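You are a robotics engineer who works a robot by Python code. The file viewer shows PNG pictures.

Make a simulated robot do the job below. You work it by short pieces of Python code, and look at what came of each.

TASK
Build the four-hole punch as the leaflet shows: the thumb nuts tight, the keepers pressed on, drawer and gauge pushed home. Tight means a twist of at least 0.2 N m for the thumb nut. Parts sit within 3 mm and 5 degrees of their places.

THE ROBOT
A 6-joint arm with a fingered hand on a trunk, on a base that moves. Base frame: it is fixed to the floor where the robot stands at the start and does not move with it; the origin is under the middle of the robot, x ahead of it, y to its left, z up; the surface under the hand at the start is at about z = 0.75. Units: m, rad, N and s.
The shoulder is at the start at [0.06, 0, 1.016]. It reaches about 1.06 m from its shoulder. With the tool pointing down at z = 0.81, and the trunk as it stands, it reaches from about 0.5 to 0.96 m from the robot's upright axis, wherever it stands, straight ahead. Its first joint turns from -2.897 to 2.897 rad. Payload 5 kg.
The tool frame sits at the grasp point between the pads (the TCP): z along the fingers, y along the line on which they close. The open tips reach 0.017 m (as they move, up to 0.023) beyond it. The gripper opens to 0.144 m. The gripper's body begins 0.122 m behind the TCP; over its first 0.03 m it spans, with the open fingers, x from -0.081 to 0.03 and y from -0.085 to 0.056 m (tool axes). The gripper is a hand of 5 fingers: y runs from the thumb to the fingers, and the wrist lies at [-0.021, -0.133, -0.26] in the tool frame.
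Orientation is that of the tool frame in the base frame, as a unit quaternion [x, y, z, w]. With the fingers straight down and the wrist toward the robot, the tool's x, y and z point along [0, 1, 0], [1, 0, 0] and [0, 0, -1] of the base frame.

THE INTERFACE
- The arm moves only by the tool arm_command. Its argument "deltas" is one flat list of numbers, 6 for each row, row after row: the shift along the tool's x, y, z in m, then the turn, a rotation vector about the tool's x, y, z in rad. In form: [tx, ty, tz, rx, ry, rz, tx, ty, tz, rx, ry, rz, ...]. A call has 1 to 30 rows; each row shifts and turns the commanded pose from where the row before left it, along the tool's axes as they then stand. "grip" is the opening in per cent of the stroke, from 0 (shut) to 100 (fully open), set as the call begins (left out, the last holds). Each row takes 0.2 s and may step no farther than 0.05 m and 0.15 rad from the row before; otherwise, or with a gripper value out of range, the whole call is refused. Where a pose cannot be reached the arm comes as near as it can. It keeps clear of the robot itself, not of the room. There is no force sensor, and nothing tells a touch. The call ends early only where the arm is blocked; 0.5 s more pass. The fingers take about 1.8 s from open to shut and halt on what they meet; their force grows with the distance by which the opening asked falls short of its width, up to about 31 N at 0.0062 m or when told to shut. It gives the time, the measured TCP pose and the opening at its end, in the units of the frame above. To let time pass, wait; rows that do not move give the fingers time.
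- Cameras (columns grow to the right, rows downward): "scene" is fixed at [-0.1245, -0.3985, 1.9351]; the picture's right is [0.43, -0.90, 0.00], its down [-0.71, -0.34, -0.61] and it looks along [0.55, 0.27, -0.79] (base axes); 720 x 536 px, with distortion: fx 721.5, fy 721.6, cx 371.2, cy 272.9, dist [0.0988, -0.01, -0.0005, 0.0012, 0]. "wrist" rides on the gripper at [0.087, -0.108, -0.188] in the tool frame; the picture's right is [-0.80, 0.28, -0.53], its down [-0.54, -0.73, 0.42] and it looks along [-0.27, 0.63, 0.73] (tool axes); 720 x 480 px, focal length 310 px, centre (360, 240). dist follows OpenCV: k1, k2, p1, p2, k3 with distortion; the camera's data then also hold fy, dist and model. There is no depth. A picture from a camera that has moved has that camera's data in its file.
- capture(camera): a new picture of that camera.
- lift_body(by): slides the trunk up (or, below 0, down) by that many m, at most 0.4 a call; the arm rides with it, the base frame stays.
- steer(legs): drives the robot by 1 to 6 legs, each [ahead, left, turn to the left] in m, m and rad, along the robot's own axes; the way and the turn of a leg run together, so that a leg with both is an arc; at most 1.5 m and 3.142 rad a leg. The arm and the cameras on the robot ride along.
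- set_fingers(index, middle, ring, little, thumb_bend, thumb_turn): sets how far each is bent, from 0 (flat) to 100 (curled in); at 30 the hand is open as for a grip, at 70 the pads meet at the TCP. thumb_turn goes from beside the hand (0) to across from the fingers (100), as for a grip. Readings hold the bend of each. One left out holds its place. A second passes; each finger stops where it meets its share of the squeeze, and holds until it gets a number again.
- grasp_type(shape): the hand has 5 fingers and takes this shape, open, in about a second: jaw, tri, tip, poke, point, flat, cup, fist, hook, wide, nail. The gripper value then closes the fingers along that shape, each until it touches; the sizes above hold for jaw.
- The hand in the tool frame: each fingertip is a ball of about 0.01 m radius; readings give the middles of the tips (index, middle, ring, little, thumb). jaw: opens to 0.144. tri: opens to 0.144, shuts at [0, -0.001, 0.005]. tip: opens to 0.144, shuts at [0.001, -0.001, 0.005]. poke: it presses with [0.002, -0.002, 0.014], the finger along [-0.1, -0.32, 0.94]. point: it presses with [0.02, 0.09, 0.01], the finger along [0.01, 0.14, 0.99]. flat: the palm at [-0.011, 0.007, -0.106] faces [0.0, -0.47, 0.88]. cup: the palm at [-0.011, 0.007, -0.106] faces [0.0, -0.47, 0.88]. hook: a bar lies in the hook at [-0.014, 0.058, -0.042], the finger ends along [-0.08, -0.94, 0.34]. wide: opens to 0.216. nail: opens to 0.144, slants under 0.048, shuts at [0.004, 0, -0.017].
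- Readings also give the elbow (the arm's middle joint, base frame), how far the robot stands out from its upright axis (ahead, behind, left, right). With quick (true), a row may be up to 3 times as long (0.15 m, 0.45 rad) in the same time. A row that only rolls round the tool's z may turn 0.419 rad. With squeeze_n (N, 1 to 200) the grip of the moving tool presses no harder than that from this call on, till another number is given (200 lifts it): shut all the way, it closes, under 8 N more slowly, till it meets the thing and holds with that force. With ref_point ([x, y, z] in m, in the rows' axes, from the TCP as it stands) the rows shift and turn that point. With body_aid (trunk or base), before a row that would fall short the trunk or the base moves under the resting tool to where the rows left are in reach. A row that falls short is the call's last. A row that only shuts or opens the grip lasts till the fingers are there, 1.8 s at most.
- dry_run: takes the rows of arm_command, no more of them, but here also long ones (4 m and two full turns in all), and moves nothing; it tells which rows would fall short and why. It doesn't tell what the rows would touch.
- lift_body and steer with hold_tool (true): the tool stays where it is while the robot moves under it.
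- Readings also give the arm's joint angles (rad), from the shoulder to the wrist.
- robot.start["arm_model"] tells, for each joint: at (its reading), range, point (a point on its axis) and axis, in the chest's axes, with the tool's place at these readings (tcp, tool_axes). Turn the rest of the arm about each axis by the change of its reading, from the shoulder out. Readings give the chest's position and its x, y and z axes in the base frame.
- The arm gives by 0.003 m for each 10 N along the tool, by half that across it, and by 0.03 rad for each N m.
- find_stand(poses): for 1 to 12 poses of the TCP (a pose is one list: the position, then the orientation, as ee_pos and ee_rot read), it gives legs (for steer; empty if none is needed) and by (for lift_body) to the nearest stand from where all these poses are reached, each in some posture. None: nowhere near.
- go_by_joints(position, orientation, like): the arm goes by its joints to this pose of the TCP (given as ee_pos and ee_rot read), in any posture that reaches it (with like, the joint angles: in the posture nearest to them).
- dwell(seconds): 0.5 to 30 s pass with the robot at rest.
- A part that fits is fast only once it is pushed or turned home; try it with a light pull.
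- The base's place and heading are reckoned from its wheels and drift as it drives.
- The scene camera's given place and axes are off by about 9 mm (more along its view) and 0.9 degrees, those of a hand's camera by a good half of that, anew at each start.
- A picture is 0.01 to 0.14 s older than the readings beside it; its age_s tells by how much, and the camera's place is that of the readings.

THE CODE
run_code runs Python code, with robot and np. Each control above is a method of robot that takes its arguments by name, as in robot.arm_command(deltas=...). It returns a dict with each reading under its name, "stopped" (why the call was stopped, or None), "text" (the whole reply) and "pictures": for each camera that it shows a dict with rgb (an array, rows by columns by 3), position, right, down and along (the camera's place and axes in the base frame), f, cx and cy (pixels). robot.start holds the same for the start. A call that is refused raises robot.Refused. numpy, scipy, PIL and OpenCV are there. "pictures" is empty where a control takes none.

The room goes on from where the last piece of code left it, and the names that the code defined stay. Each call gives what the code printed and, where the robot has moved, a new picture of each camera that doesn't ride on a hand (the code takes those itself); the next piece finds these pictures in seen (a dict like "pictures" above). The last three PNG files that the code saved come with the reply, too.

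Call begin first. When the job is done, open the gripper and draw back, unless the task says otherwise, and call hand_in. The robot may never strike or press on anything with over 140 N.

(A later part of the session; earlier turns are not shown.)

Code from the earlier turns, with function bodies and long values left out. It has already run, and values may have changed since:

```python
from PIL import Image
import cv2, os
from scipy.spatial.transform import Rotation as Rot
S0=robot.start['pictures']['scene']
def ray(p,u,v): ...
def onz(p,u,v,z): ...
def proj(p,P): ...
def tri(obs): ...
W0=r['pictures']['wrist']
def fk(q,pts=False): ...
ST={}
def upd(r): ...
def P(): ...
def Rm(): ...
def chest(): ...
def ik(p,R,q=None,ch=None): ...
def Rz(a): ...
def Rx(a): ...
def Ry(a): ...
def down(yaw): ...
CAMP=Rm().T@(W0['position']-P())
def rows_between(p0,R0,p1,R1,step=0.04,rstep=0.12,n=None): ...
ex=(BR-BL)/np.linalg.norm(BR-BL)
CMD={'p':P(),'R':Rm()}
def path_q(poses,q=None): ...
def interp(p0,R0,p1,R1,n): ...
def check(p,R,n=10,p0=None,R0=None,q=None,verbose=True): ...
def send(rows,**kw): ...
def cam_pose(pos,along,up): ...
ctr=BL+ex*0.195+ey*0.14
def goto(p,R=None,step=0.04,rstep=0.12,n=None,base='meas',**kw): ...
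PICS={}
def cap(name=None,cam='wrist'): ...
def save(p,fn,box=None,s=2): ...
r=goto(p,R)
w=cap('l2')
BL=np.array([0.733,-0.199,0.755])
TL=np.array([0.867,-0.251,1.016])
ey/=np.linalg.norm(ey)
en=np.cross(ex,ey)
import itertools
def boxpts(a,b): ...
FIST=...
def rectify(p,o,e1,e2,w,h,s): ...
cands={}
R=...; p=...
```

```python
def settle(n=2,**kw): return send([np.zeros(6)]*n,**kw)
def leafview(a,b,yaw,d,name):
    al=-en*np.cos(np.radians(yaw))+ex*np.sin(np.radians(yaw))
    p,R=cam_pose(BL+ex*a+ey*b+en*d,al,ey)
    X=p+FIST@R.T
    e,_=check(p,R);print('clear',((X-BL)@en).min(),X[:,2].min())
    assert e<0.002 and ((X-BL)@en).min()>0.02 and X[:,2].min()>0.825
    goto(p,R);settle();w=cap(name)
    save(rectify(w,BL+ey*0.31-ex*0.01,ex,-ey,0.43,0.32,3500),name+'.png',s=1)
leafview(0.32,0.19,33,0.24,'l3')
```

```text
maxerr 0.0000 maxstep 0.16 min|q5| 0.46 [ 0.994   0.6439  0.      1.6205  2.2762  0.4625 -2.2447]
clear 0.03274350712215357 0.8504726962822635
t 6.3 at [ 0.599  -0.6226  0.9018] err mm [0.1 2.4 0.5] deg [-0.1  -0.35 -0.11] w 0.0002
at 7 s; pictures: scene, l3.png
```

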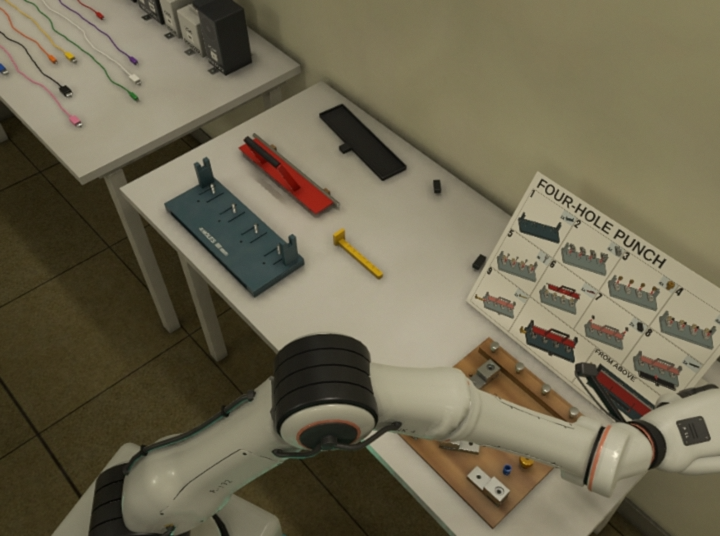

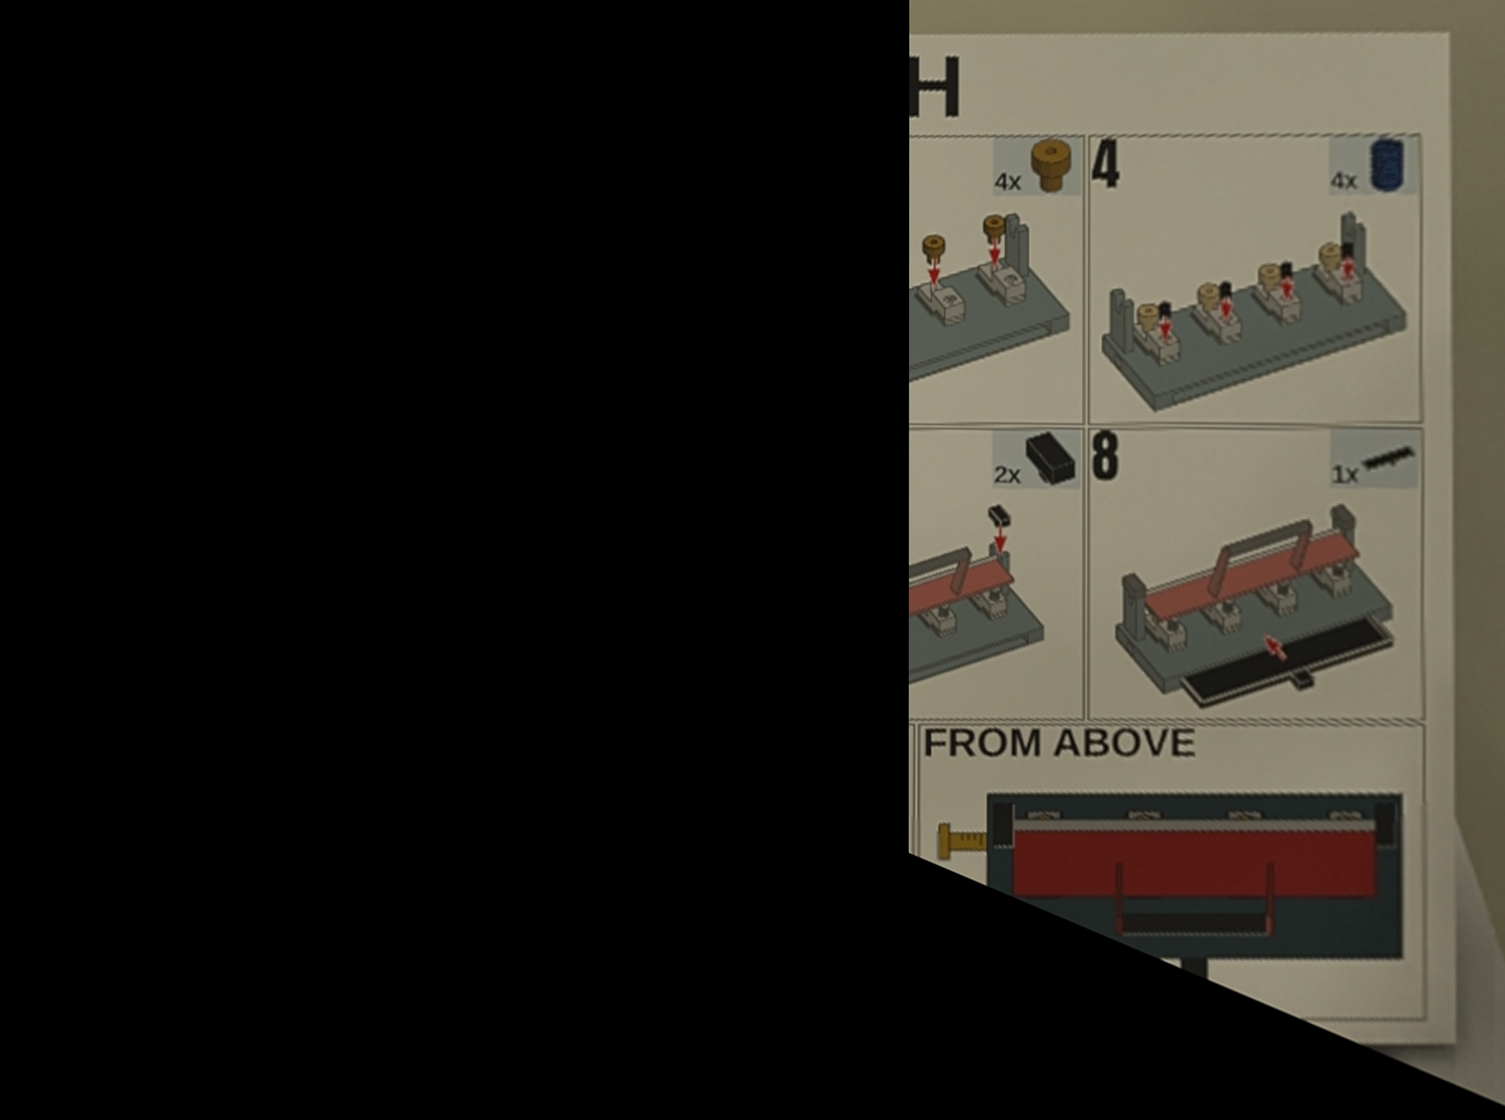

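```python
leafview(0.15,0.185,22,0.255,'l4')
leafview(0.05,0.185,20,0.255,'l5')
```

```text
maxerr 0.0000 maxstep 0.04 min|q5| 0.47 [ 0.7494  0.4845  0.      1.905   2.4717  0.5374 -2.3789]
clear 0.027144798355267445 0.8406824179277617
t 8.5 at [ 0.6752 -0.432   0.8959] err mm [-0.4 -1.5  1.7] deg [-0.21  0.16  0.03] w 0.0002
maxerr 0.0000 maxstep 0.04 min|q5| 0.53 [ 0.5606  0.4354  0.      1.9909  2.8007  0.5326 -2.5996]
clear 0.024281733960820496 0.8386736141953557
t 10.2 at [ 0.7173 -0.3307  0.8916] err mm [ 1.   0.2 -1.2] deg [-0.1  -0.11 -0.53] w 0.0002
at 11 s; pictures: scene, l4.png, l5.png
```

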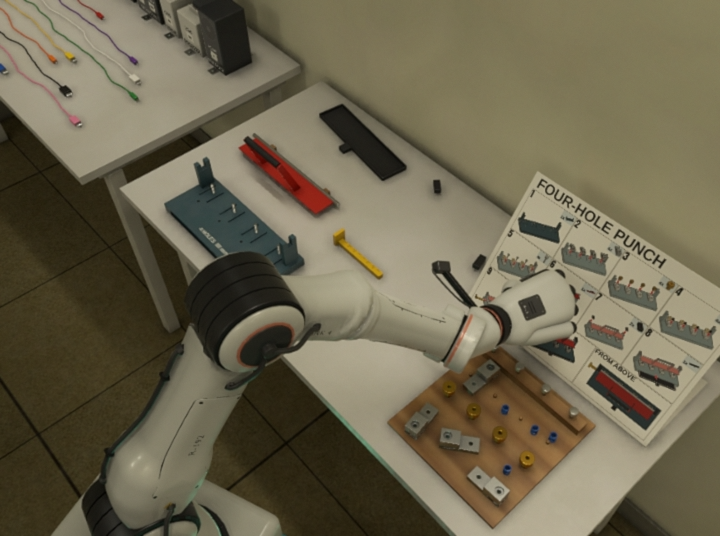

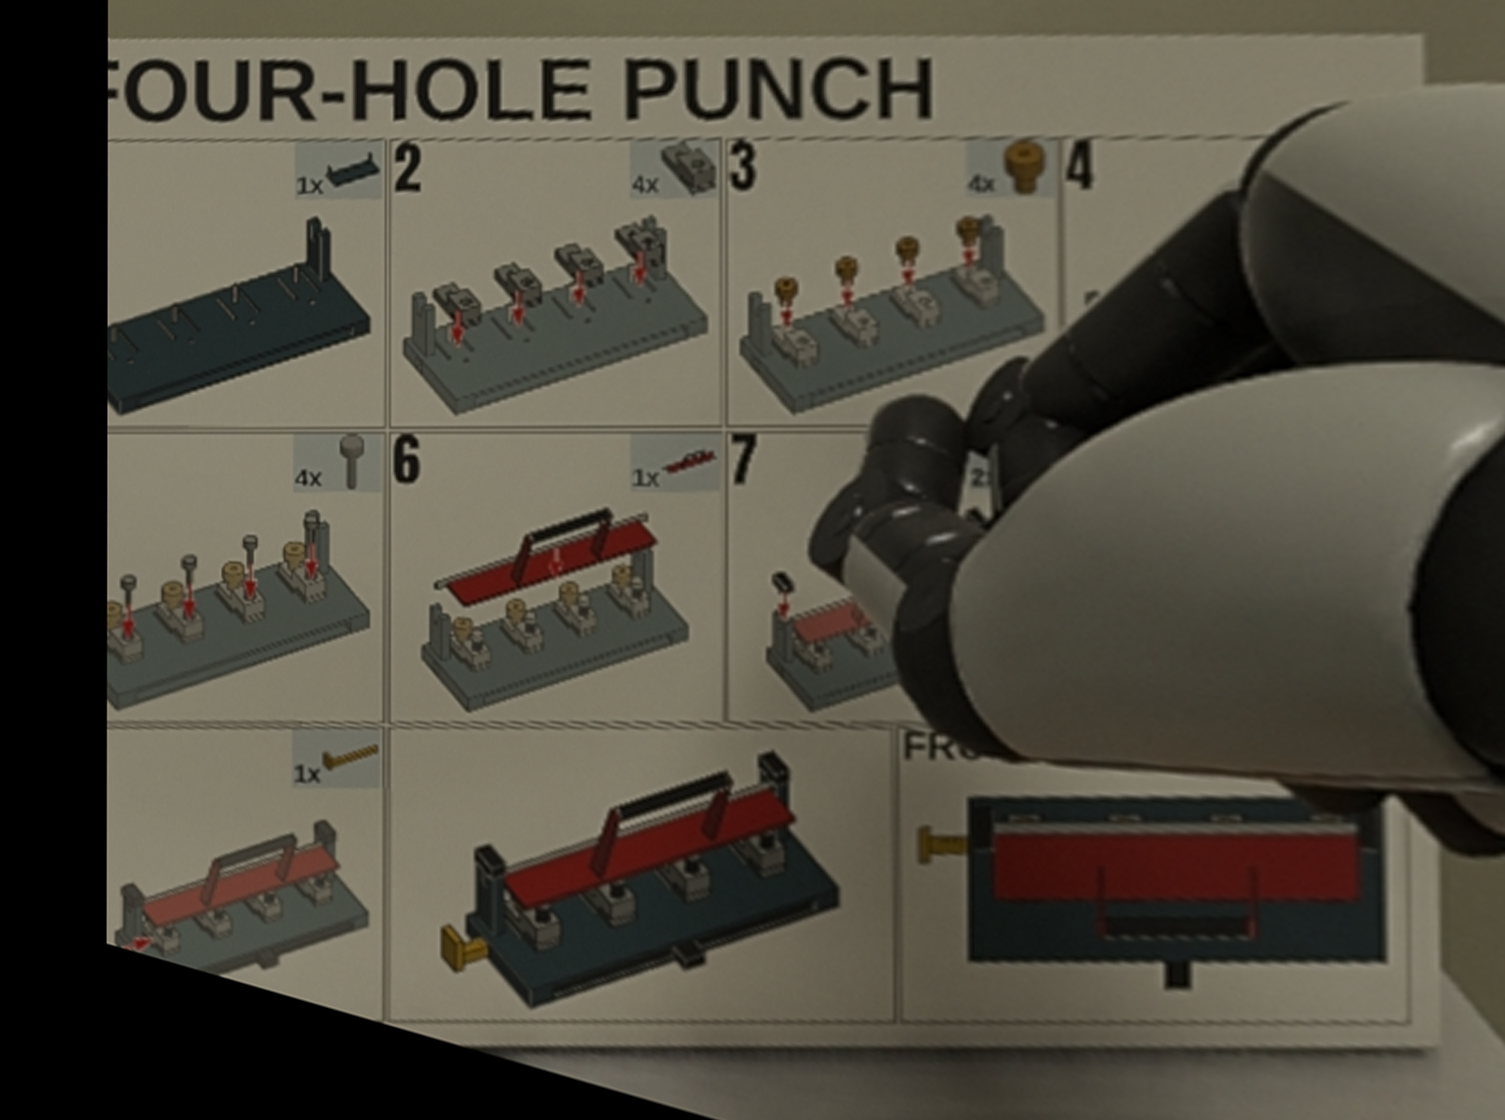

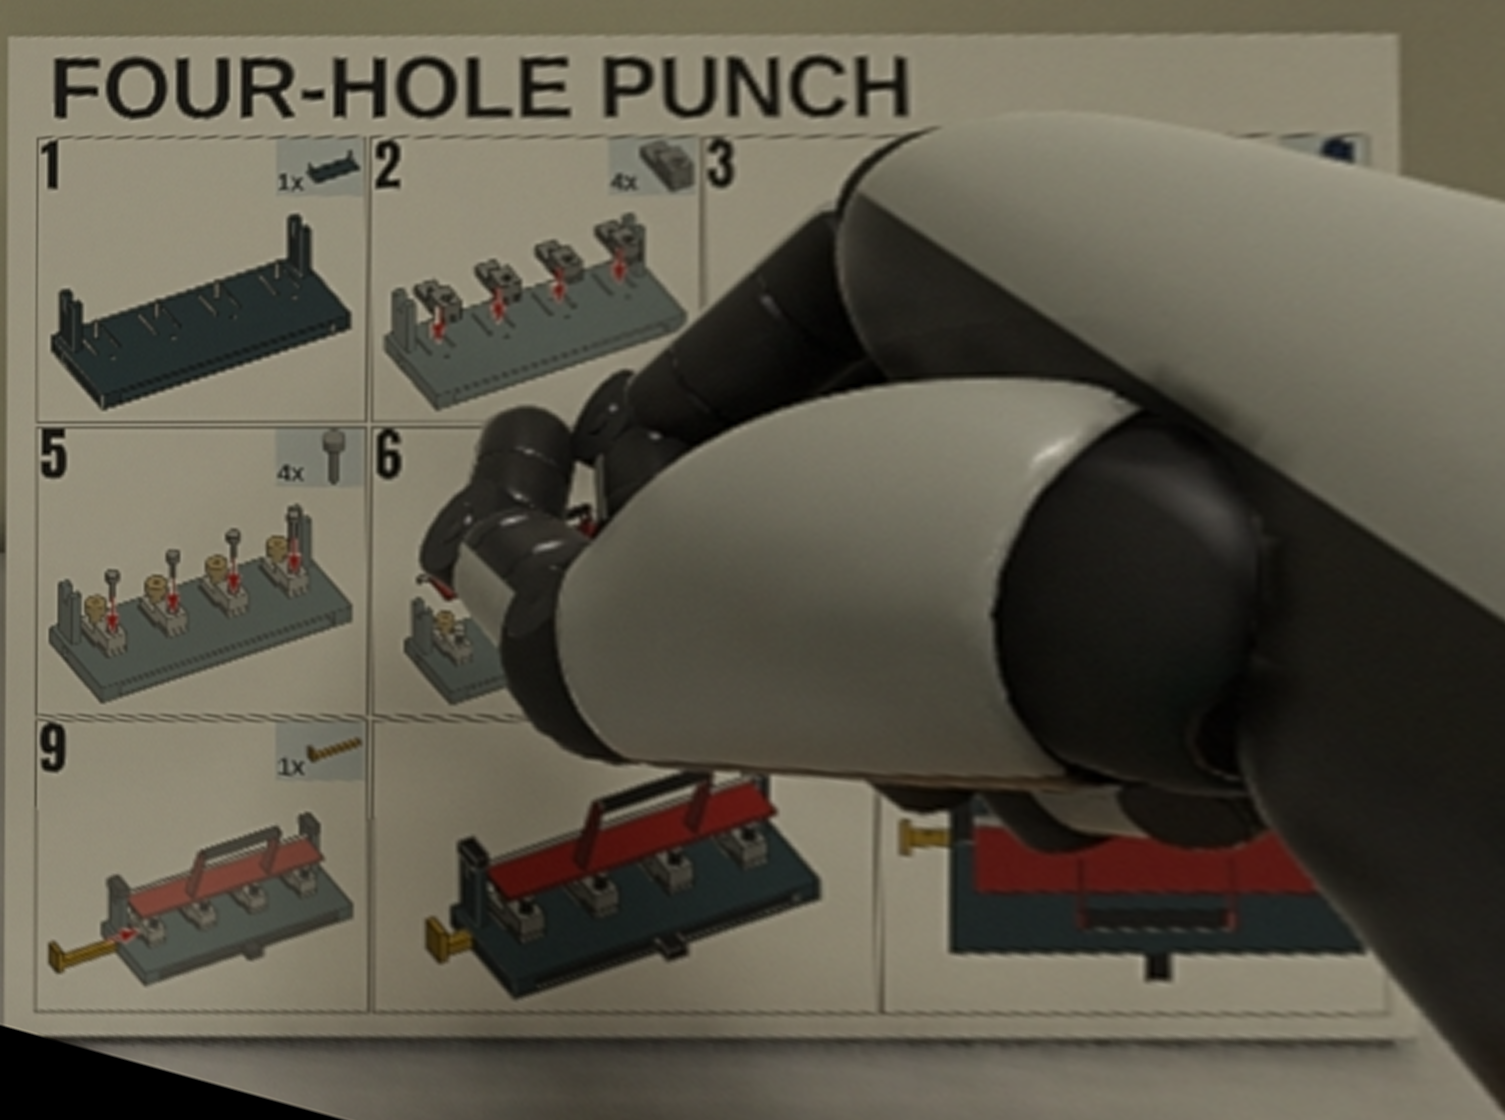

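```python
goto(P()+np.array([-0.08,0.03,0.08]),Rm())
TX=np.array([0.9343,-0.3565,0]);TY=np.array([0.3565,0.9343,0]);Z=np.array([0,0,1.])
for yaw in (-60,-40,-22,0,20):
    p,R=cam_pose([0.46,-0.40,1.08],[0,0,-1],Rz(yaw)@[1,0,0]);X=p+FIST@R.T
    print(yaw,p,R[:,2],X[:,2].min(),((X-BL)@en).min(),end=' ');check(p,R)
```

```text
t 11.8 at [ 0.6359 -0.3018  0.9722] err mm [-1.4 -0.9  0.5] deg [ 0.01 -0.25 -0.11] w 0.0002
-60 [ 0.435  -0.3578  0.8499] [ 0.2514  0.634  -0.7314] 0.8040552893417203 0.1819847604333889 maxerr 0.0000 maxstep 0.77 min|q5| 0.19 [0.9919 0.3272 0.     1.9036 0.0908 0.9629 0.1663]
-40 [ 0.4221 -0.3689  0.8499] [ 0.0194  0.6817 -0.7314] 0.8040552893417205 0.18023248362848604 maxerr 0.0000 maxstep 0.61 min|q5| 0.25 [ 1.0128  0.4308  0.      1.751   0.0267  1.1393 -0.2255]
-22 [ 0.4143 -0.3821  0.8499] [-0.1922  0.6544 -0.7314] 0.8040552893417203 0.17921381528726135 maxerr 0.0000 maxstep 0.62 min|q5| 0.30 [ 1.0064  0.5298  0.      1.598  -0.0631  1.3007 -0.5424]
0 [ 0.4109 -0.4005  0.8499] [-0.4233  0.5347 -0.7314] 0.8040552893417203 0.1569679819648637 maxerr 0.0000 maxstep 0.65 min|q5| 0.33 [ 0.9736  0.6479  0.      1.4078 -0.1938  1.4896 -0.9073]
20 [ 0.4141 -0.4173  0.8499] [-0.5807  0.3577 -0.7314] 0.8040552893417203 0.12230924599396116 maxerr 0.0000 maxstep 0.65 min|q5| 0.35 [ 0.9268  0.7428  0.      1.2498 -0.3205  1.6408 -1.2293]
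at 12 s; pictures: scene
```

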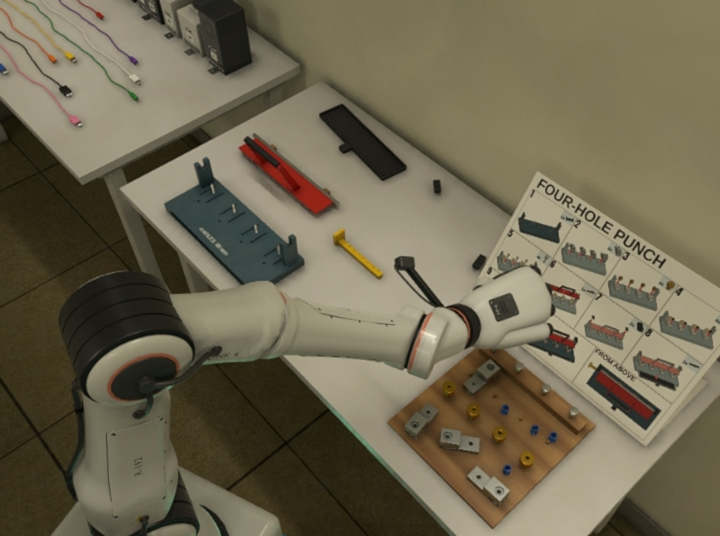

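```python
def fkw(q):
    c,C=chest();a,b=fk(q);return c+C@a,C@b
def jpath(p,R,qseed=None,dq=0.1):
    q0=np.array(ST['joint angles']);q1,e=ik(p,R,q0 if qseed is None else qseed)
    assert e<1e-3,('ik',e,q1)
    n=max(1,int(np.ceil(np.abs(q1-q0).max()/dq)))
    while True:
        ps=[fkw(q0+(q1-q0)*i/n) for i in range(n+1)]
        dp=P()-ps[0][0];dR=Rot.from_matrix(Rm()@ps[0][1].T).as_rotvec()
        ps=[(a+dp*(1-i/n),Rot.from_rotvec(dR*(1-i/n)).as_matrix()@b) for i,(a,b) in enumerate(ps)]
        if all(np.linalg.norm(ps[i+1][0]-ps[i][0])<0.047 and np.linalg.norm(Rot.from_matrix(ps[i][1].T@ps[i+1][1]).as_rotvec())<0.14 for i in range(n)): break
        n+=1
    return ps,q1
def rows_of(ps):
    return [np.r_[ps[i][1].T@(ps[i+1][0]-ps[i][0]),Rot.from_matrix(ps[i][1].T@ps[i+1][1]).as_rotvec()] for i in range(len(ps)-1)]
def gojoint(p,R,qseed=None,minz=0.83,pts=None,go=True,**kw):
    ps,q1=jpath(np.array(p,float),R,qseed)
    pts=FIST if pts is None else pts
    X=np.vstack([a+pts@b.T for a,b in ps])
    l=(X-BL);inl=(l@ex>-0.02)&(l@ex<0.44)&(l@ey<0.33)
    cl=(l@en)[inl].min() if inl.any() else 1
    print('n',len(ps),'minz %.3f leaf %.3f'%(X[:,2].min(),cl),q1)
    if not go: return
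    assert X[:,2].min()>minz and cl>0.02
    send(rows_of(ps)+[np.zeros(6)],**kw);CMD['p']=np.array(p,float);CMD['R']=R
    print('t %.1f at'%ST['t'],P(),'err mm',np.round((P()-p)*1e3,1),'deg',np.round(np.degrees(Rot.from_matrix(Rm()@R.T).as_rotvec()),2),ST['joint angles'])
QN=np.array([0.8,0.3,0,2.0,0,0.8,0])
gojoint([0.52,-0.36,0.90],down(-22),QN)
w=cap('t1');save(w,'w.png')
for i in range(4):
    settle(1);print(P(),ST['ee_rot'],ST['joint angles'],ST['chest position'],ST['t'])
```

```text
n 24 minz 0.911 leaf 0.124 [ 0.7876  0.1808  0.      1.9841  0.4637  0.5064 -1.0049]
t 17.0 at [ 0.5203 -0.3601  0.8981] err mm [ 0.3 -0.1 -1.9] deg [ 0.16 -0.03  0.49] [0.789, 0.187, 0.0, 1.977, 0.468, 0.515, -1.018]
[ 0.5202 -0.3601  0.8982] [0.827, 0.563, 0.001, -0.001] [0.789, 0.187, 0.0, 1.977, 0.466, 0.513, -1.016] [0.0008, -0.001, 1.0168] 17.3
[ 0.5202 -0.36    0.8982] [0.827, 0.563, 0.001, -0.001] [0.789, 0.187, 0.0, 1.977, 0.466, 0.513, -1.016] [0.0008, -0.001, 1.0168] 17.6
[ 0.5203 -0.36    0.8982] [0.827, 0.563, 0.001, -0.001] [0.789, 0.187, 0.0, 1.977, 0.466, 0.513, -1.016] [0.0008, -0.001, 1.0168] 17.9
[ 0.5203 -0.36    0.8982] [0.827, 0.563, 0.001, -0.001] [0.789, 0.187, 0.0, 1.977, 0.466, 0.513, -1.016] [0.0008, -0.001, 1.0168] 18.2
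at 18 s; pictures: scene, w.png
```

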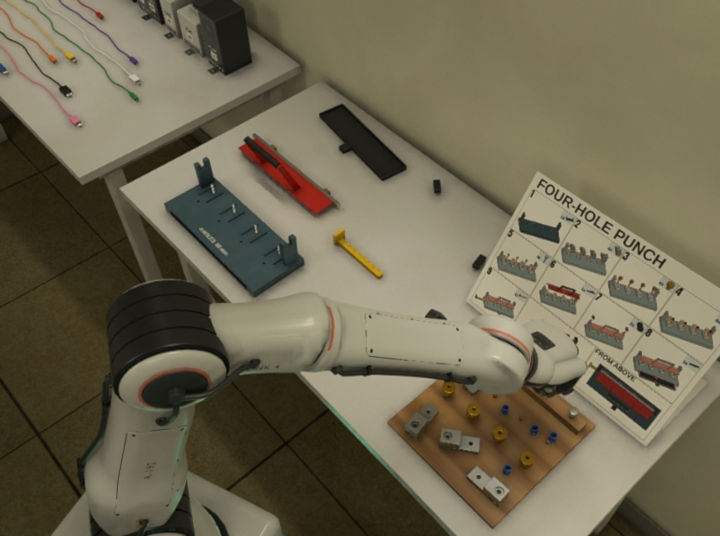

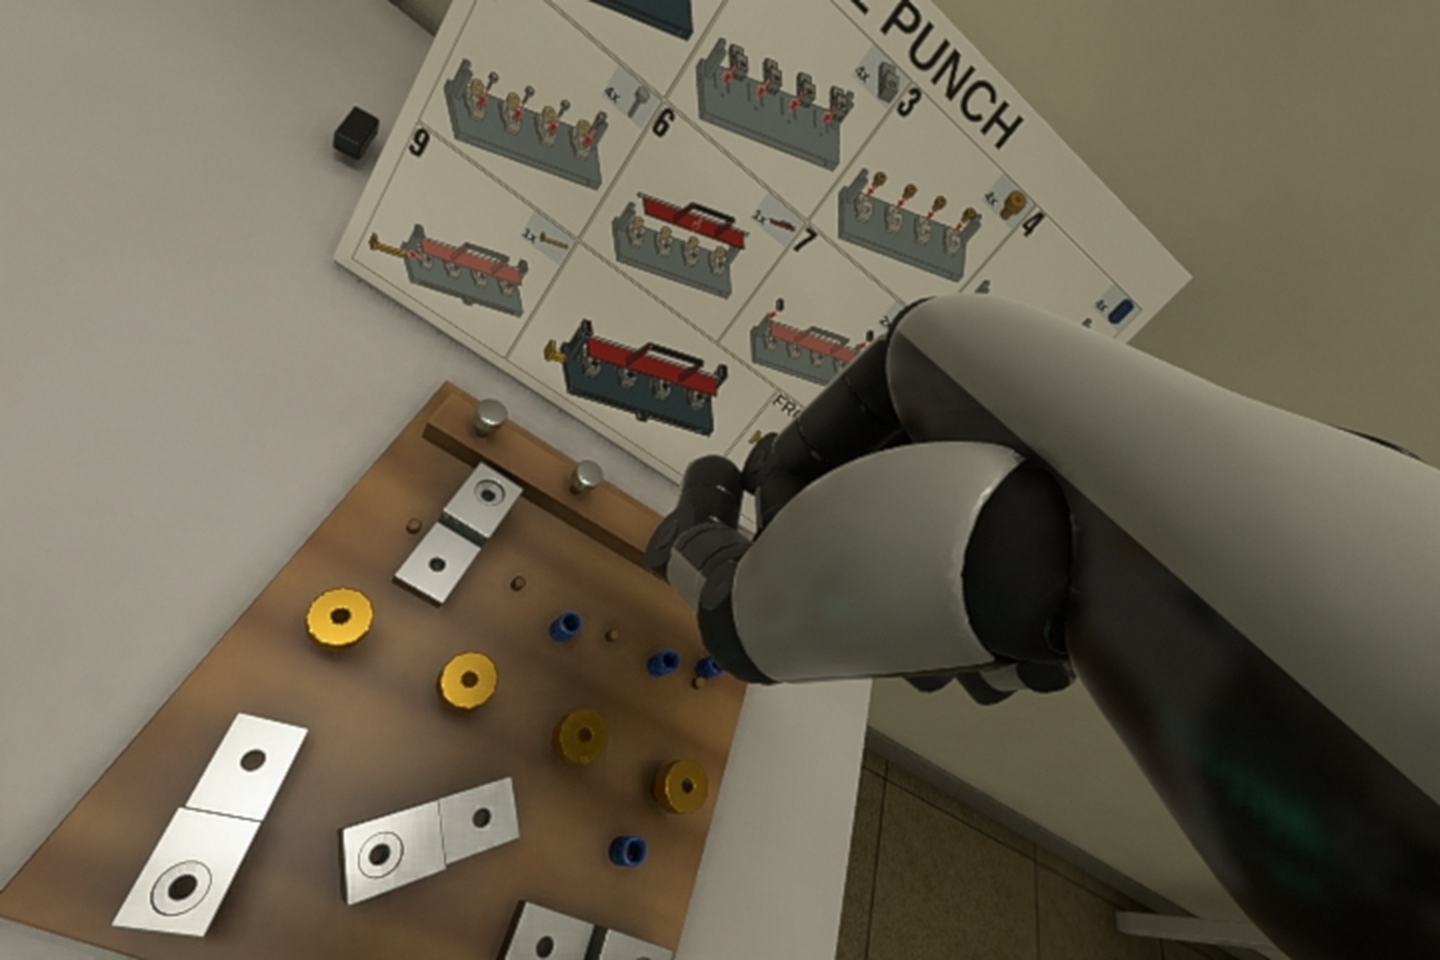

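```python
def rel(dp=(0,0,0),dr=(0,0,0),n=1,hold=1,**kw):
    R=Rm();rows=rows_between(np.zeros(3),R,np.array(dp,float),Rot.from_rotvec(np.radians(dr)).as_matrix()@R,n=n)
    return send(rows+[np.zeros(6)]*hold,**kw)
p0=P();R0=Rm()
for d in [(0,0,1),(0,0,1),(0,0,1),(0,0,-1),(0,0,-1),(0,0,-1),(.5,0,0),(.5,0,0),(.5,0,0),(-.5,0,0),(-.5,0,0),(-.5,0,0),(0,.5,0),(0,.5,0),(0,.5,0),(0,-.5,0),(0,-.5,0),(0,-.5,0),(0,20,0),(0,-20,0),(20,0,0),(-20,0,0),(0,0,20),(0,0,-20)]:
    rel(np.array(d)*1e-3);print(d,np.round((P()-p0)*1e3,1),np.round(np.degrees(Rot.from_matrix(Rm()@R0.T).as_rotvec()),2),ST['t'])
```

```text
(0, 0, 1) [0.  0.  0.7] [0. 0. 0.] 19.2
(0, 0, 1) [0.6 0.4 2.5] [0. 0. 0.] 20.4
(0, 0, 1) [-0.3  0.7  2.8] [0. 0. 0.] 21.0
(0, 0, -1) [ 1.4 -0.7  2.3] [0. 0. 0.] 21.4
(0, 0, -1) [1.1 0.5 1.7] [0. 0. 0.] 22.0
(0, 0, -1) [ 1.3 -0.9  0.1] [0. 0. 0.] 22.4
(0.5, 0, 0) [ 1.1 -0.8 -0.2] [0. 0. 0.] 22.9
(0.5, 0, 0) [ 1.1 -0.8 -0.1] [0. 0. 0.] 23.4
(0.5, 0, 0) [ 3.1 -0.2 -1.1] [0. 0. 0.] 24.0
(-0.5, 0, 0) [ 2.4  0.4 -1.8] [0. 0. 0.] 24.6
(-0.5, 0, 0) [ 1.9 -0.6 -0.7] [0. 0. 0.] 25.1
(-0.5, 0, 0) [ 1.9 -0.6 -0.8] [0. 0. 0.] 25.6
(0, 0.5, 0) [-0.1  0.8  0. ] [-0.06  0.09  0.  ] 26.1
(0, 0.5, 0) [ 0.6  1.2 -1.7] [0. 0. 0.] 27.0
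(0, 0.5, 0) [0.7 1.9 0.3] [0. 0. 0.] 27.5
(0, -0.5, 0) [0.7 1.9 0.3] [0. 0. 0.] 28.0
(0, -0.5, 0) [1.3 1.3 0.6] [0. 0. 0.] 28.5
(0, -0.5, 0) [ 0.2 -0.8 -1.6] [0. 0. 0.] 29.0
(0, 20, 0) [ 0.2 20.  -0.4] [-0.16  0.03 -0.09] 29.6
(0, -20, 0) [-0.5  0.7 -0.7] [ 0.19  0.13 -0.09] 30.2
(20, 0, 0) [20.1  0.7 -1.1] [ 0.03  0.16 -0.09] 31.0
(-20, 0, 0) [-0.4  0.6 -1.6] [-0.09 -0.06 -0.25] 31.8
(0, 0, 20) [-1.2  1.7 18.5] [-0.06  0.1  -0.25] 32.4
(0, 0, -20) [-1.6  2.  -1. ] [-0.06  0.1  -0.25] 33.0
at 33 s; pictures: scene
```

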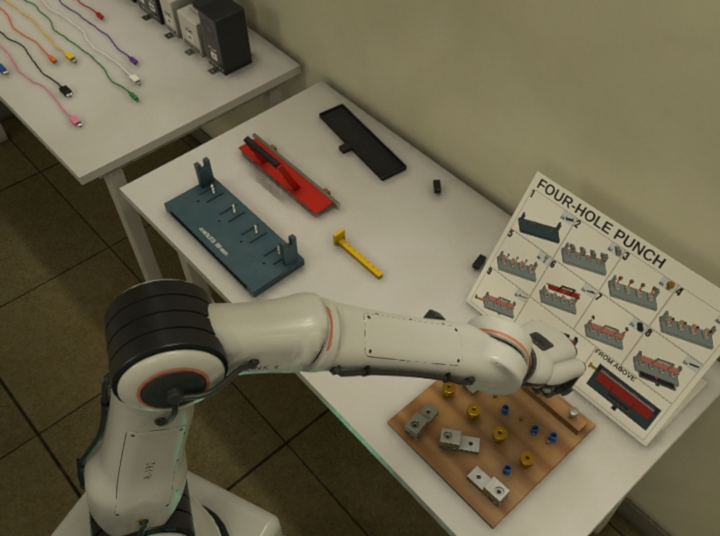

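```python
def gray(p): return cv2.cvtColor(p['rgb'],cv2.COLOR_RGB2GRAY)
ref=cap();p0=P();f0=fkw(np.array(ST['joint angles']))[0]
fp=np.array([[170,308],[234,340],[244,247],[126,380],[190,427]],np.float32)
def flow(a,b,pts,win=21):
    n,s,e=cv2.calcOpticalFlowPyrLK(gray(a),gray(b),pts.reshape(-1,1,2).astype(np.float32),None,winSize=(win,win),maxLevel=2)
    return n.reshape(-1,2)
X0=np.array([onz(ref,u,v,0.78) for u,v in fp])
def shift_est(w):
    n=flow(ref,w,fp);X=np.array([onz(ref,u,v,0.78) for u,v in n]);return (X0-X).mean(0)[:2]*1e3
c=np.zeros(3)
for d in [(0,0,0),(.5,0,0),(.5,0,0),(.5,0,0),(.5,0,0),(-.5,0,0),(-.5,0,0),(-.5,0,0),(-.5,0,0),(0,.5,0),(0,.5,0),(0,.5,0),(0,-.5,0),(0,-.5,0),(0,-.5,0),(0,5,0),(0,-5,0),(5,0,0),(-5,0,0),(0,0,0),(0,0,0)]:
    rel(np.array(d)*1e-3);c+=d;w=cap()
    print(c,'read',np.round((P()-p0)*1e3,1),'fk',np.round((fkw(np.array(ST['joint angles']))[0]-f0)*1e3,1),'cam',np.round(shift_est(w),2),'camread',np.round((w['position']-ref['position'])*1e3,1),ST['chest position'],ST['joint angles'])
```

```text
[0. 0. 0.] read [0.  0.5 0. ] fk [-0.2  2.1 -0.5] cam [0.1  0.44] camread [-0.8  1.7  1.1] [0.0008, -0.001, 1.0168] [0.787, 0.18, 0.0, 1.988, 0.471, 0.51, -1.018]
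[0.5 0.  0. ] read [1.4 0.4 1.6] fk [ 1.5  1.5 -0.2] cam [1.69 0.39] camread [1.  1.4 0.8] [0.0009, -0.001, 1.0168] [0.785, 0.183, 0.0, 1.983, 0.466, 0.51, -1.012]
[1. 0. 0.] read [3.8 0.5 0.7] fk [ 2.4  0.5 -0.5] cam [ 2.43 -0.18] camread [ 1.6  1.  -0.6] [0.0008, -0.001, 1.0168] [0.785, 0.187, 0.0, 1.979, 0.466, 0.51, -1.012]
[1.5 0.  0. ] read [ 3.5 -2.   0.1] fk [ 2.8 -0.1  0.3] cam [ 3.11 -0.8 ] camread [ 3.   0.9 -0.3] [0.0008, -0.0011, 1.0168] [0.785, 0.187, 0.0, 1.977, 0.464, 0.511, -1.011]
[2. 0. 0.] read [ 3.5 -2.   0. ] fk [2.8 0.  0.3] cam [ 3.08 -0.78] camread [ 3.   0.9 -0.3] [0.0008, -0.001, 1.0168] [0.785, 0.187, 0.0, 1.977, 0.464, 0.511, -1.011]
[1.5 0.  0. ] read [ 3.5 -2.   0.1] fk [2.8 0.  0.3] cam [ 3.09 -0.79] camread [ 3.   0.9 -0.3] [0.0008, -0.001, 1.0168] [0.785, 0.187, 0.0, 1.977, 0.464, 0.511, -1.011]
[1. 0. 0.] read [ 2.8 -1.7 -0.1] fk [ 2.2 -0.9 -1.4] cam [ 2.38 -1.6 ] camread [ 1.6 -0.3 -0.7] [0.0008, -0.0011, 1.0167] [0.787, 0.19, 0.0, 1.977, 0.468, 0.51, -1.016]
[0.5 0.  0. ] read [ 3.  -2.4  1.1] fk [ 1.1 -1.2 -0.5] cam [ 1.85 -1.77] camread [ 0.1 -1.3 -0.4] [0.0008, -0.0011, 1.0168] [0.789, 0.187, 0.0, 1.979, 0.469, 0.511, -1.018]
[0. 0. 0.] read [ 3.1 -2.1  1.2] fk [ 1.8 -0.2 -0.5] cam [ 2.01 -1.39] camread [ 0.2 -1.  -0.3] [0.0008, -0.001, 1.0168] [0.787, 0.187, 0.0, 1.979, 0.468, 0.511, -1.016]
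[0.  0.5 0. ] read [ 3.1 -2.1  1.2] fk [ 1.8 -0.2 -0.5] cam [ 1.99 -1.42] camread [ 0.2 -1.  -0.3] [0.0008, -0.001, 1.0168] [0.787, 0.187, 0.0, 1.979, 0.468, 0.511, -1.016]
[0. 1. 0.] read [ 1.8 -0.8  0.5] fk [ 1.8  0.9 -0.3] cam [ 1.99 -0.41] camread [1.9 1.5 1.2] [0.0008, -0.001, 1.0168] [0.785, 0.185, 0.0, 1.981, 0.466, 0.51, -1.014]
[0.  1.5 0. ] read [ 1.9 -1.7  1.4] fk [ 0.8  0.8 -0.1] cam [ 1.35 -0.52] camread [-0.1  1.   0.6] [0.0008, -0.001, 1.0168] [0.787, 0.183, 0.0, 1.983, 0.468, 0.511, -1.016]
[0. 1. 0.] read [ 1.9 -1.7  1.4] fk [ 0.8  0.8 -0.1] cam [ 1.3  -0.47] camread [-0.1  1.   0.6] [0.0008, -0.001, 1.0168] [0.787, 0.183, 0.0, 1.983, 0.468, 0.511, -1.016]
[0.  0.5 0. ] read [ 0.7 -2.2 -0.2] fk [ 0.9 -0.6 -0.2] cam [ 0.76 -1.36] camread [-1.5 -0.2  1.1] [0.0008, -0.0011, 1.0168] [0.789, 0.185, 0.0, 1.981, 0.471, 0.511, -1.019]
[0. 0. 0.] read [ 0.7 -2.2 -0.1] fk [ 0.9 -0.5 -0.2] cam [ 0.83 -1.37] camread [-1.5 -0.2  1.2] [0.0008, -0.001, 1.0168] [0.789, 0.185, 0.0, 1.981, 0.471, 0.511, -1.019]
[0. 5. 0.] read [1.7 3.1 0.1] fk [ 1.   3.4 -0.2] cam [1.71 2.79] camread [0.7 4.8 1.3] [0.0008, -0.0009, 1.0168] [0.782, 0.178, 0.0, 1.99, 0.466, 0.504, -1.007]
[0. 0. 0.] read [ 1.5 -3.6  0.9] fk [ 1.  -2.   0.1] cam [ 1.49 -2.27] camread [ 1.2 -1.6 -0.1] [0.0008, -0.0011, 1.0168] [0.791, 0.188, 0.0, 1.976, 0.468, 0.515, -1.019]
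[5. 0. 0.] read [ 8.8 -2.5 -0.8] fk [ 7.  -0.7 -0.7] cam [ 6.68 -1.3 ] camread [ 5.2  0.4 -0.2] [0.0008, -0.001, 1.0168] [0.78, 0.197, 0.0, 1.967, 0.461, 0.508, -1.002]
[0. 0. 0.] read [ 1.8 -1.9 -0.4] fk [ 2.1 -0.3 -0.3] cam [ 2.01 -1.57] camread [1.2 0.4 1.3] [0.0008, -0.001, 1.0168] [0.787, 0.187, 0.0, 1.979, 0.471, 0.51, -1.019]
[0. 0. 0.] read [ 1.9 -1.7 -0.3] fk [ 1.8 -0.2 -0.5] cam [ 2.   -1.31] camread [1.4 0.4 1.5] [0.0008, -0.001, 1.0168] [0.787, 0.187, 0.0, 1.979, 0.468, 0.511, -1.016]
[0. 0. 0.] read [ 1.9 -1.7 -0.3] fk [ 1.8 -0.2 -0.5] cam [ 2.  -1.3] camread [1.5 0.4 1.5] [0.0008, -0.001, 1.0168] [0.787, 0.187, 0.0, 1.979, 0.468, 0.511, -1.016]
at 45 s; pictures: scene
```

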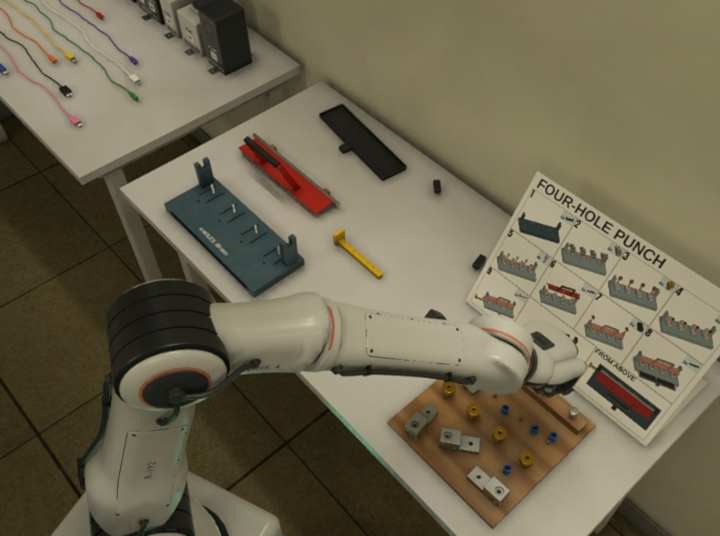

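```python
LOG=[]
def upd(r):
    for k,v in r.items():
        if k not in('pictures','text'): ST[k]=v
    if 'ee_pos' in r and 'joint angles' in r: LOG.append({k:ST[k] for k in('t','ee_pos','ee_rot','joint angles','chest position','chest axes','robot x, y, heading')})
    return r
def shot(name,p,R,q=None,**kw):
    gojoint(p,R,q,**kw);settle(2);return cap(name)
def sheet(names,fn,cols=2):
    ims=[PICS[n]['rgb'] if isinstance(n,str) else n for n in names]
    while len(ims)%cols: ims.append(np.zeros_like(ims[0]))
    Image.fromarray(np.vstack([np.hstack(ims[i:i+cols]) for i in range(0,len(ims),cols)])).save(fn)
shot('t2',[0.50,-0.46,0.86],down(-22))
shot('t3',[0.43,-0.46,0.86],down(-50))
shot('t4',[0.56,-0.43,0.87],down(15))
p,R=cam_pose([0.42,-0.44,1.11],[0.1,0,-1],Rz(-22)@[1,0,0]);shot('t5',p,R)
sheet(['t2','t3','t4','t5'],'a.png')
```

```text
n 4 minz 0.877 leaf 0.117 [ 0.9483  0.3935  0.      1.8014  0.5966  0.5745 -1.2946]
t 45.8 at [ 0.5002 -0.4592  0.862 ] err mm [0.2 0.8 2. ] deg [ 0.13  0.22 -0.17] [0.946, 0.387, 0.0, 1.798, 0.574, 0.583, -1.272]
n 11 minz 0.870 leaf 0.117 [ 0.9451  0.2222  0.      2.0436  0.12    0.2706 -0.309 ]
t 48.6 at [ 0.4289 -0.4607  0.859 ] err mm [-1.1 -0.7 -1. ] deg [ 0.12 -0.32  0.13] [0.953, 0.223, 0.0, 2.042, 0.168, 0.271, -0.36]
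n 17 minz 0.860 leaf 0.050 [ 0.911   0.6     0.      1.4557  0.4453  1.1166 -1.8823]
t 52.9 at [ 0.5607 -0.4308  0.8688] err mm [ 0.7 -0.8 -1.2] deg [0.07 0.09 0.11] [0.909, 0.602, 0.0, 1.449, 0.44, 1.122, -1.88]
n 13 minz 0.828 leaf 0.048 [ 1.1048  0.5389  0.      1.528  -0.005   1.3666 -0.6937]
Traceback (most recent call last):
  File "code14", line 17, in <module>
    p,R=cam_pose([0.42,-0.44,1.11],[0.1,0,-1],Rz(-22)@[1,0,0]);shot('t5',p,R)
                                                               ~~~~^^^^^^^^^^
  File "code14", line 9, in shot
    gojoint(p,R,q,**kw);settle(2);return cap(name)
    ~~~~~~~^^^^^^^^^^^^
  File "code11", line 25, in gojoint
    assert X[:,2].min()>minz and cl>0.02
           ^^^^^^^^^^^^^^^^^^^^^^^^^^^^^
AssertionError
at 53 s; pictures: scene
```

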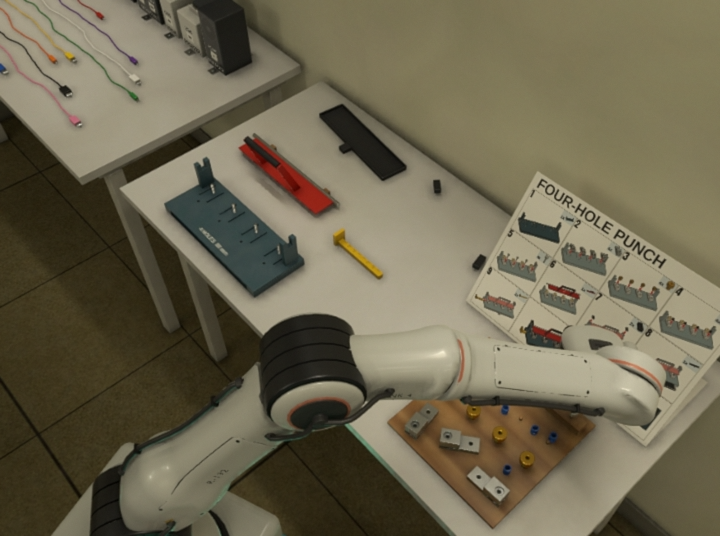

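```python
p,R=cam_pose([0.42,-0.46,1.125],[0.1,0,-1],Rz(-22)@[1,0,0]);shot('t5',p,R)
shot('t6',[0.47,-0.36,0.87],down(-80))
p,R=cam_pose([0.30,-0.36,1.02],[0.6,-0.5,-0.6],Z);print(p,R[:,2])
try: shot('t7',p,R)
except AssertionError as e: print('no',e)
sheet(['t2','t3','t4','t5'],'a.png');sheet([n for n in['t6','t7'] if n in PICS],'b.png')
```

```text
n 13 minz 0.843 leaf 0.048 [ 1.1195  0.5719  0.      1.437  -0.0422  1.4402 -0.7106]
t 56.3 at [ 0.3974 -0.4423  0.8945] err mm [-0.1 -0.3  3. ] deg [-0.15  0.12 -0.11] [1.117, 0.567, 0.0, 1.433, -0.049, 1.447, -0.703]
n 22 minz 0.840 leaf 0.172 [ 0.5647  0.1476  0.      2.1132 -1.0778  0.705   1.3353]
t 61.4 at [ 0.4702 -0.3582  0.8681] err mm [ 0.2  1.8 -1.9] deg [-0.08 -0.35  0.1 ] [0.564, 0.147, 0.0, 2.115, -1.079, 0.698, 1.342]
[ 0.4169 -0.4581  0.8409] [ 0.5897  0.2046 -0.7812]
n 17 minz 0.791 leaf 0.136 [ 1.2928  0.3964  0.      2.1678 -1.0847 -0.8962  1.6583]
no
at 62 s; pictures: scene, a.png, b.png
```

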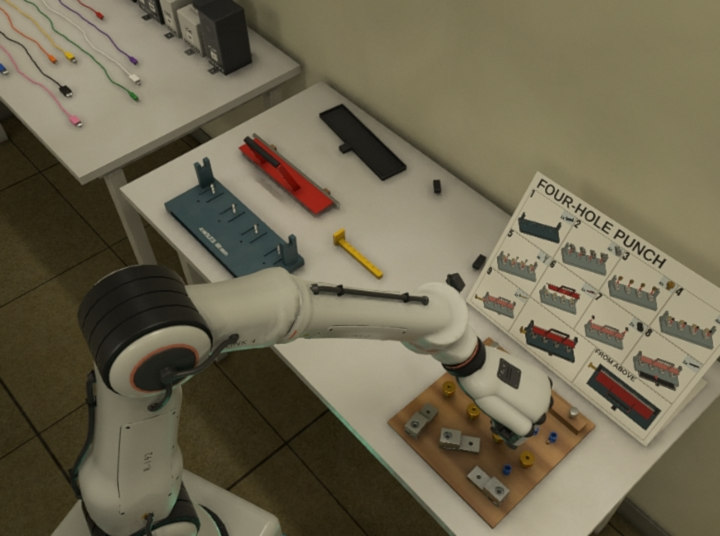

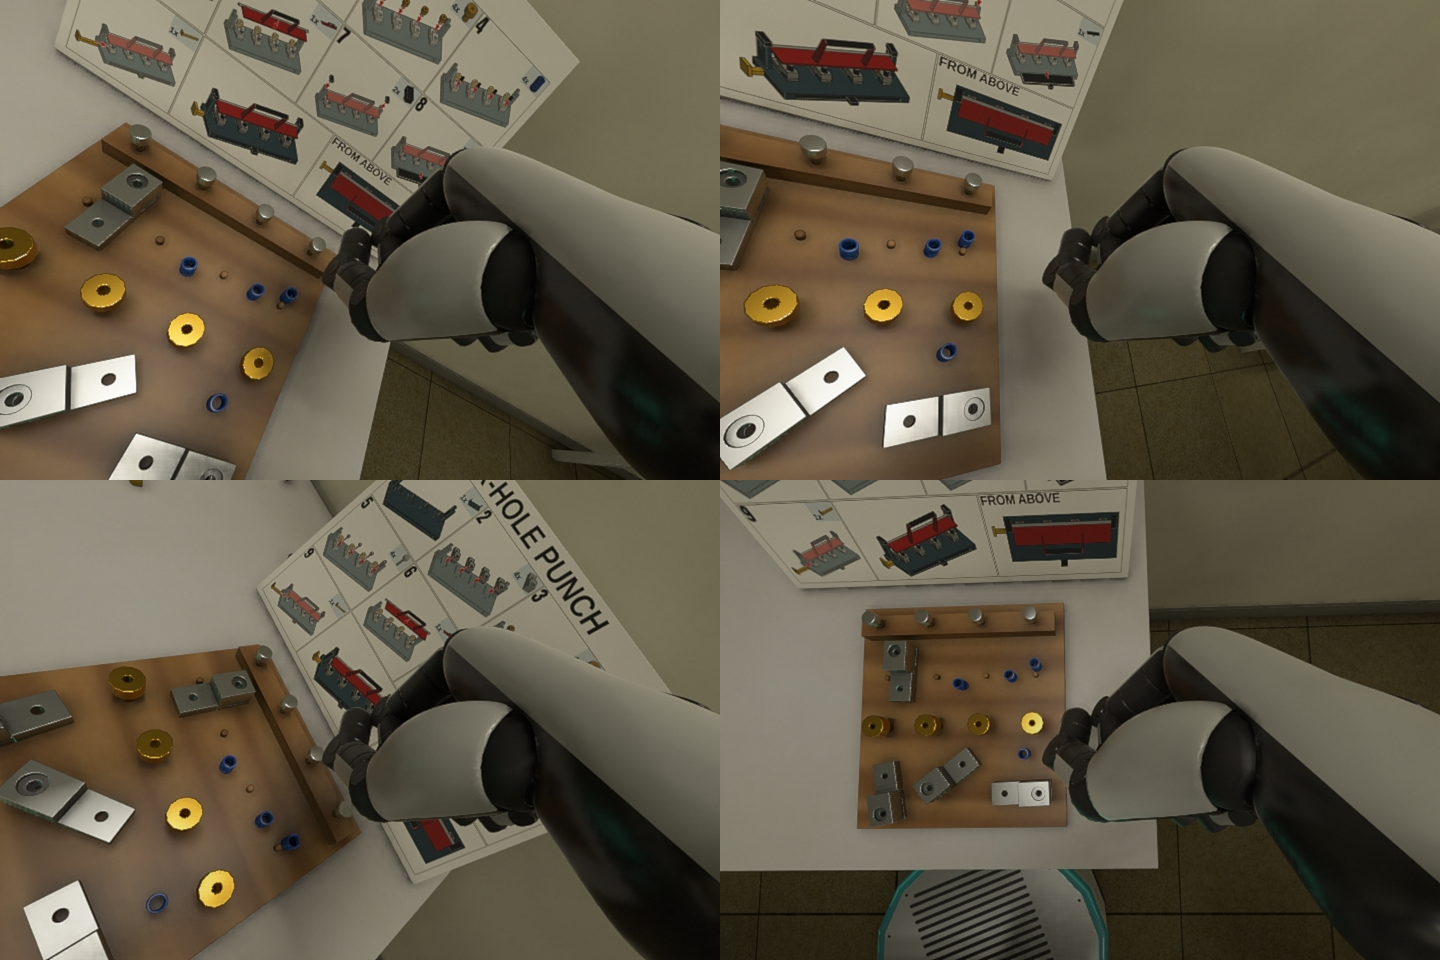

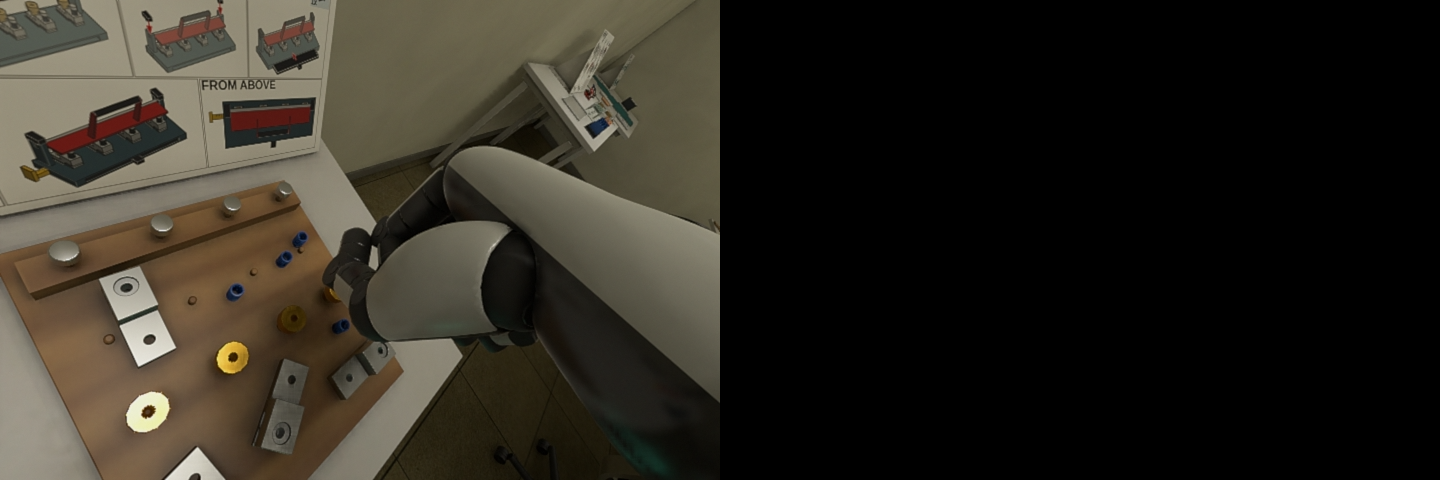

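```python
gojoint([0.55,-0.15,0.95],down(-22),QN)
shot('b1',[0.66,0.10,0.90],down(-22),minz=0.87)
shot('b2',[0.70,0.27,0.89],down(-22),minz=0.87)
shot('b3',[0.72,0.33,0.89],down(30),minz=0.87)
shot('b4',[0.66,0.22,0.89],down(-70),minz=0.87)
sheet(['b1','b2','b3','b4'],'a.png')
```

```text
n 15 minz 0.884 leaf 0.171 [ 0.3227 -0.1153  0.      2.1876 -0.2151  0.4923  0.0059]
t 65.2 at [ 0.5504 -0.1508  0.9494] err mm [ 0.4 -0.8 -0.6] deg [-0.48  0.09  0.14] [0.316, -0.113, 0.0, 2.183, -0.239, 0.496, 0.024]
n 11 minz 0.917 leaf 0.191 [-0.272   0.2319  0.      1.9157 -0.9057  0.6752  1.0211]
t 68.4 at [0.6625 0.0976 0.901 ] err mm [ 2.5 -2.4  1. ] deg [ 0.    0.   -0.17] [-0.265, 0.234, 0.0, 1.908, -0.895, 0.674, 1.011]
n 5 minz 0.907 leaf 1.000 [-0.5332  0.5106  0.      1.5375 -0.9727  0.9396  1.1072]
t 70.4 at [0.6966 0.2735 0.8892] err mm [-3.4  3.5 -0.8] deg [-0.06  0.1   0.14] [-0.539, 0.506, 0.0, 1.546, -0.972, 0.937, 1.114]
n 16 minz 0.882 leaf 1.000 [-0.4145  0.5525  0.      1.4746  0.005   0.5492 -0.3559]
t 74.4 at [0.7212 0.3283 0.8924] err mm [ 1.2 -1.7  2.4] deg [-0.27 -0.24  0.16] [-0.414, 0.55, 0.0, 1.47, -0.003, 0.555, -0.356]
n 20 minz 0.856 leaf 1.000 [-0.5639  0.6245  0.      1.3599 -1.1326  1.631   1.502 ]
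Traceback (most recent call last):
  File "code16", line 6, in <module>
    shot('b4',[0.66,0.22,0.89],down(-70),minz=0.87)
    ~~~~^^^^^^^^^^^^^^^^^^^^^^^^^^^^^^^^^^^^^^^^^^^
  File "code14", line 9, in shot
    gojoint(p,R,q,**kw);settle(2);return cap(name)
    ~~~~~~~^^^^^^^^^^^^
  File "code11", line 25, in gojoint
    assert X[:,2].min()>minz and cl>0.02
           ^^^^^^^^^^^^^^^^^^^^^^^^^^^^^
AssertionError
at 75 s; pictures: scene
```

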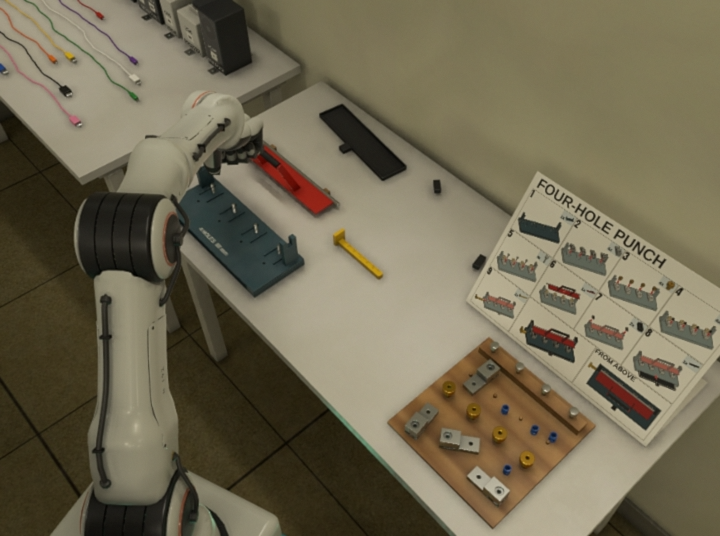

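```python
gojoint([0.68,0.28,0.91],down(-20),minz=0.87)
shot('b4',[0.66,0.22,0.89],down(-70),minz=0.87)
shot('b5',[0.70,0.42,0.89],down(-80),minz=0.87)
shot('b6',[0.62,0.33,0.89],down(-35),minz=0.87)
sheet(['b1','b2','b3','b4'],'a.png');sheet(['b5','b6'],'b.png')
```

```text
n 16 minz 0.894 leaf 1.000 [-0.56    0.4461  0.      1.5853 -0.9635  0.9483  1.0824]
t 78.2 at [0.6807 0.28   0.9087] err mm [ 0.7  0.  -1.3] deg [ 0.38 -0.15  0.3 ] [-0.557, 0.445, 0.0, 1.588, -0.958, 0.934, 1.084]
n 8 minz 0.907 leaf 1.000 [-0.5635  0.6253  0.      1.3589 -1.1326  1.6312  1.5012]
t 80.3 at [0.6603 0.2216 0.8905] err mm [0.3 1.6 0.5] deg [-0.25  0.07 -0.42] [-0.567, 0.628, 0.0, 1.349, -1.14, 1.649, 1.496]
Traceback (most recent call last):
  File "code17", line 4, in <module>
    shot('b5',[0.70,0.42,0.89],down(-80),minz=0.87)
    ~~~~^^^^^^^^^^^^^^^^^^^^^^^^^^^^^^^^^^^^^^^^^^^
  File "code14", line 9, in shot
    gojoint(p,R,q,**kw);settle(2);return cap(name)
    ~~~~~~~^^^^^^^^^^^^
  File "code11", line 18, in gojoint
    ps,q1=jpath(np.array(p,float),R,qseed)
          ~~~~~^^^^^^^^^^^^^^^^^^^^^^^^^^^
  File "code11", line 6, in jpath
    assert e<1e-3,('ik',e,q1)
           ^^^^^^
AssertionError: ('ik', np.float64(0.036768316045930234), array([-0.7474,  1.2863,  0.    ,  0.2055, -1.4987,  2.4115,  1.094 ]))
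at 81 s; pictures: scene
```

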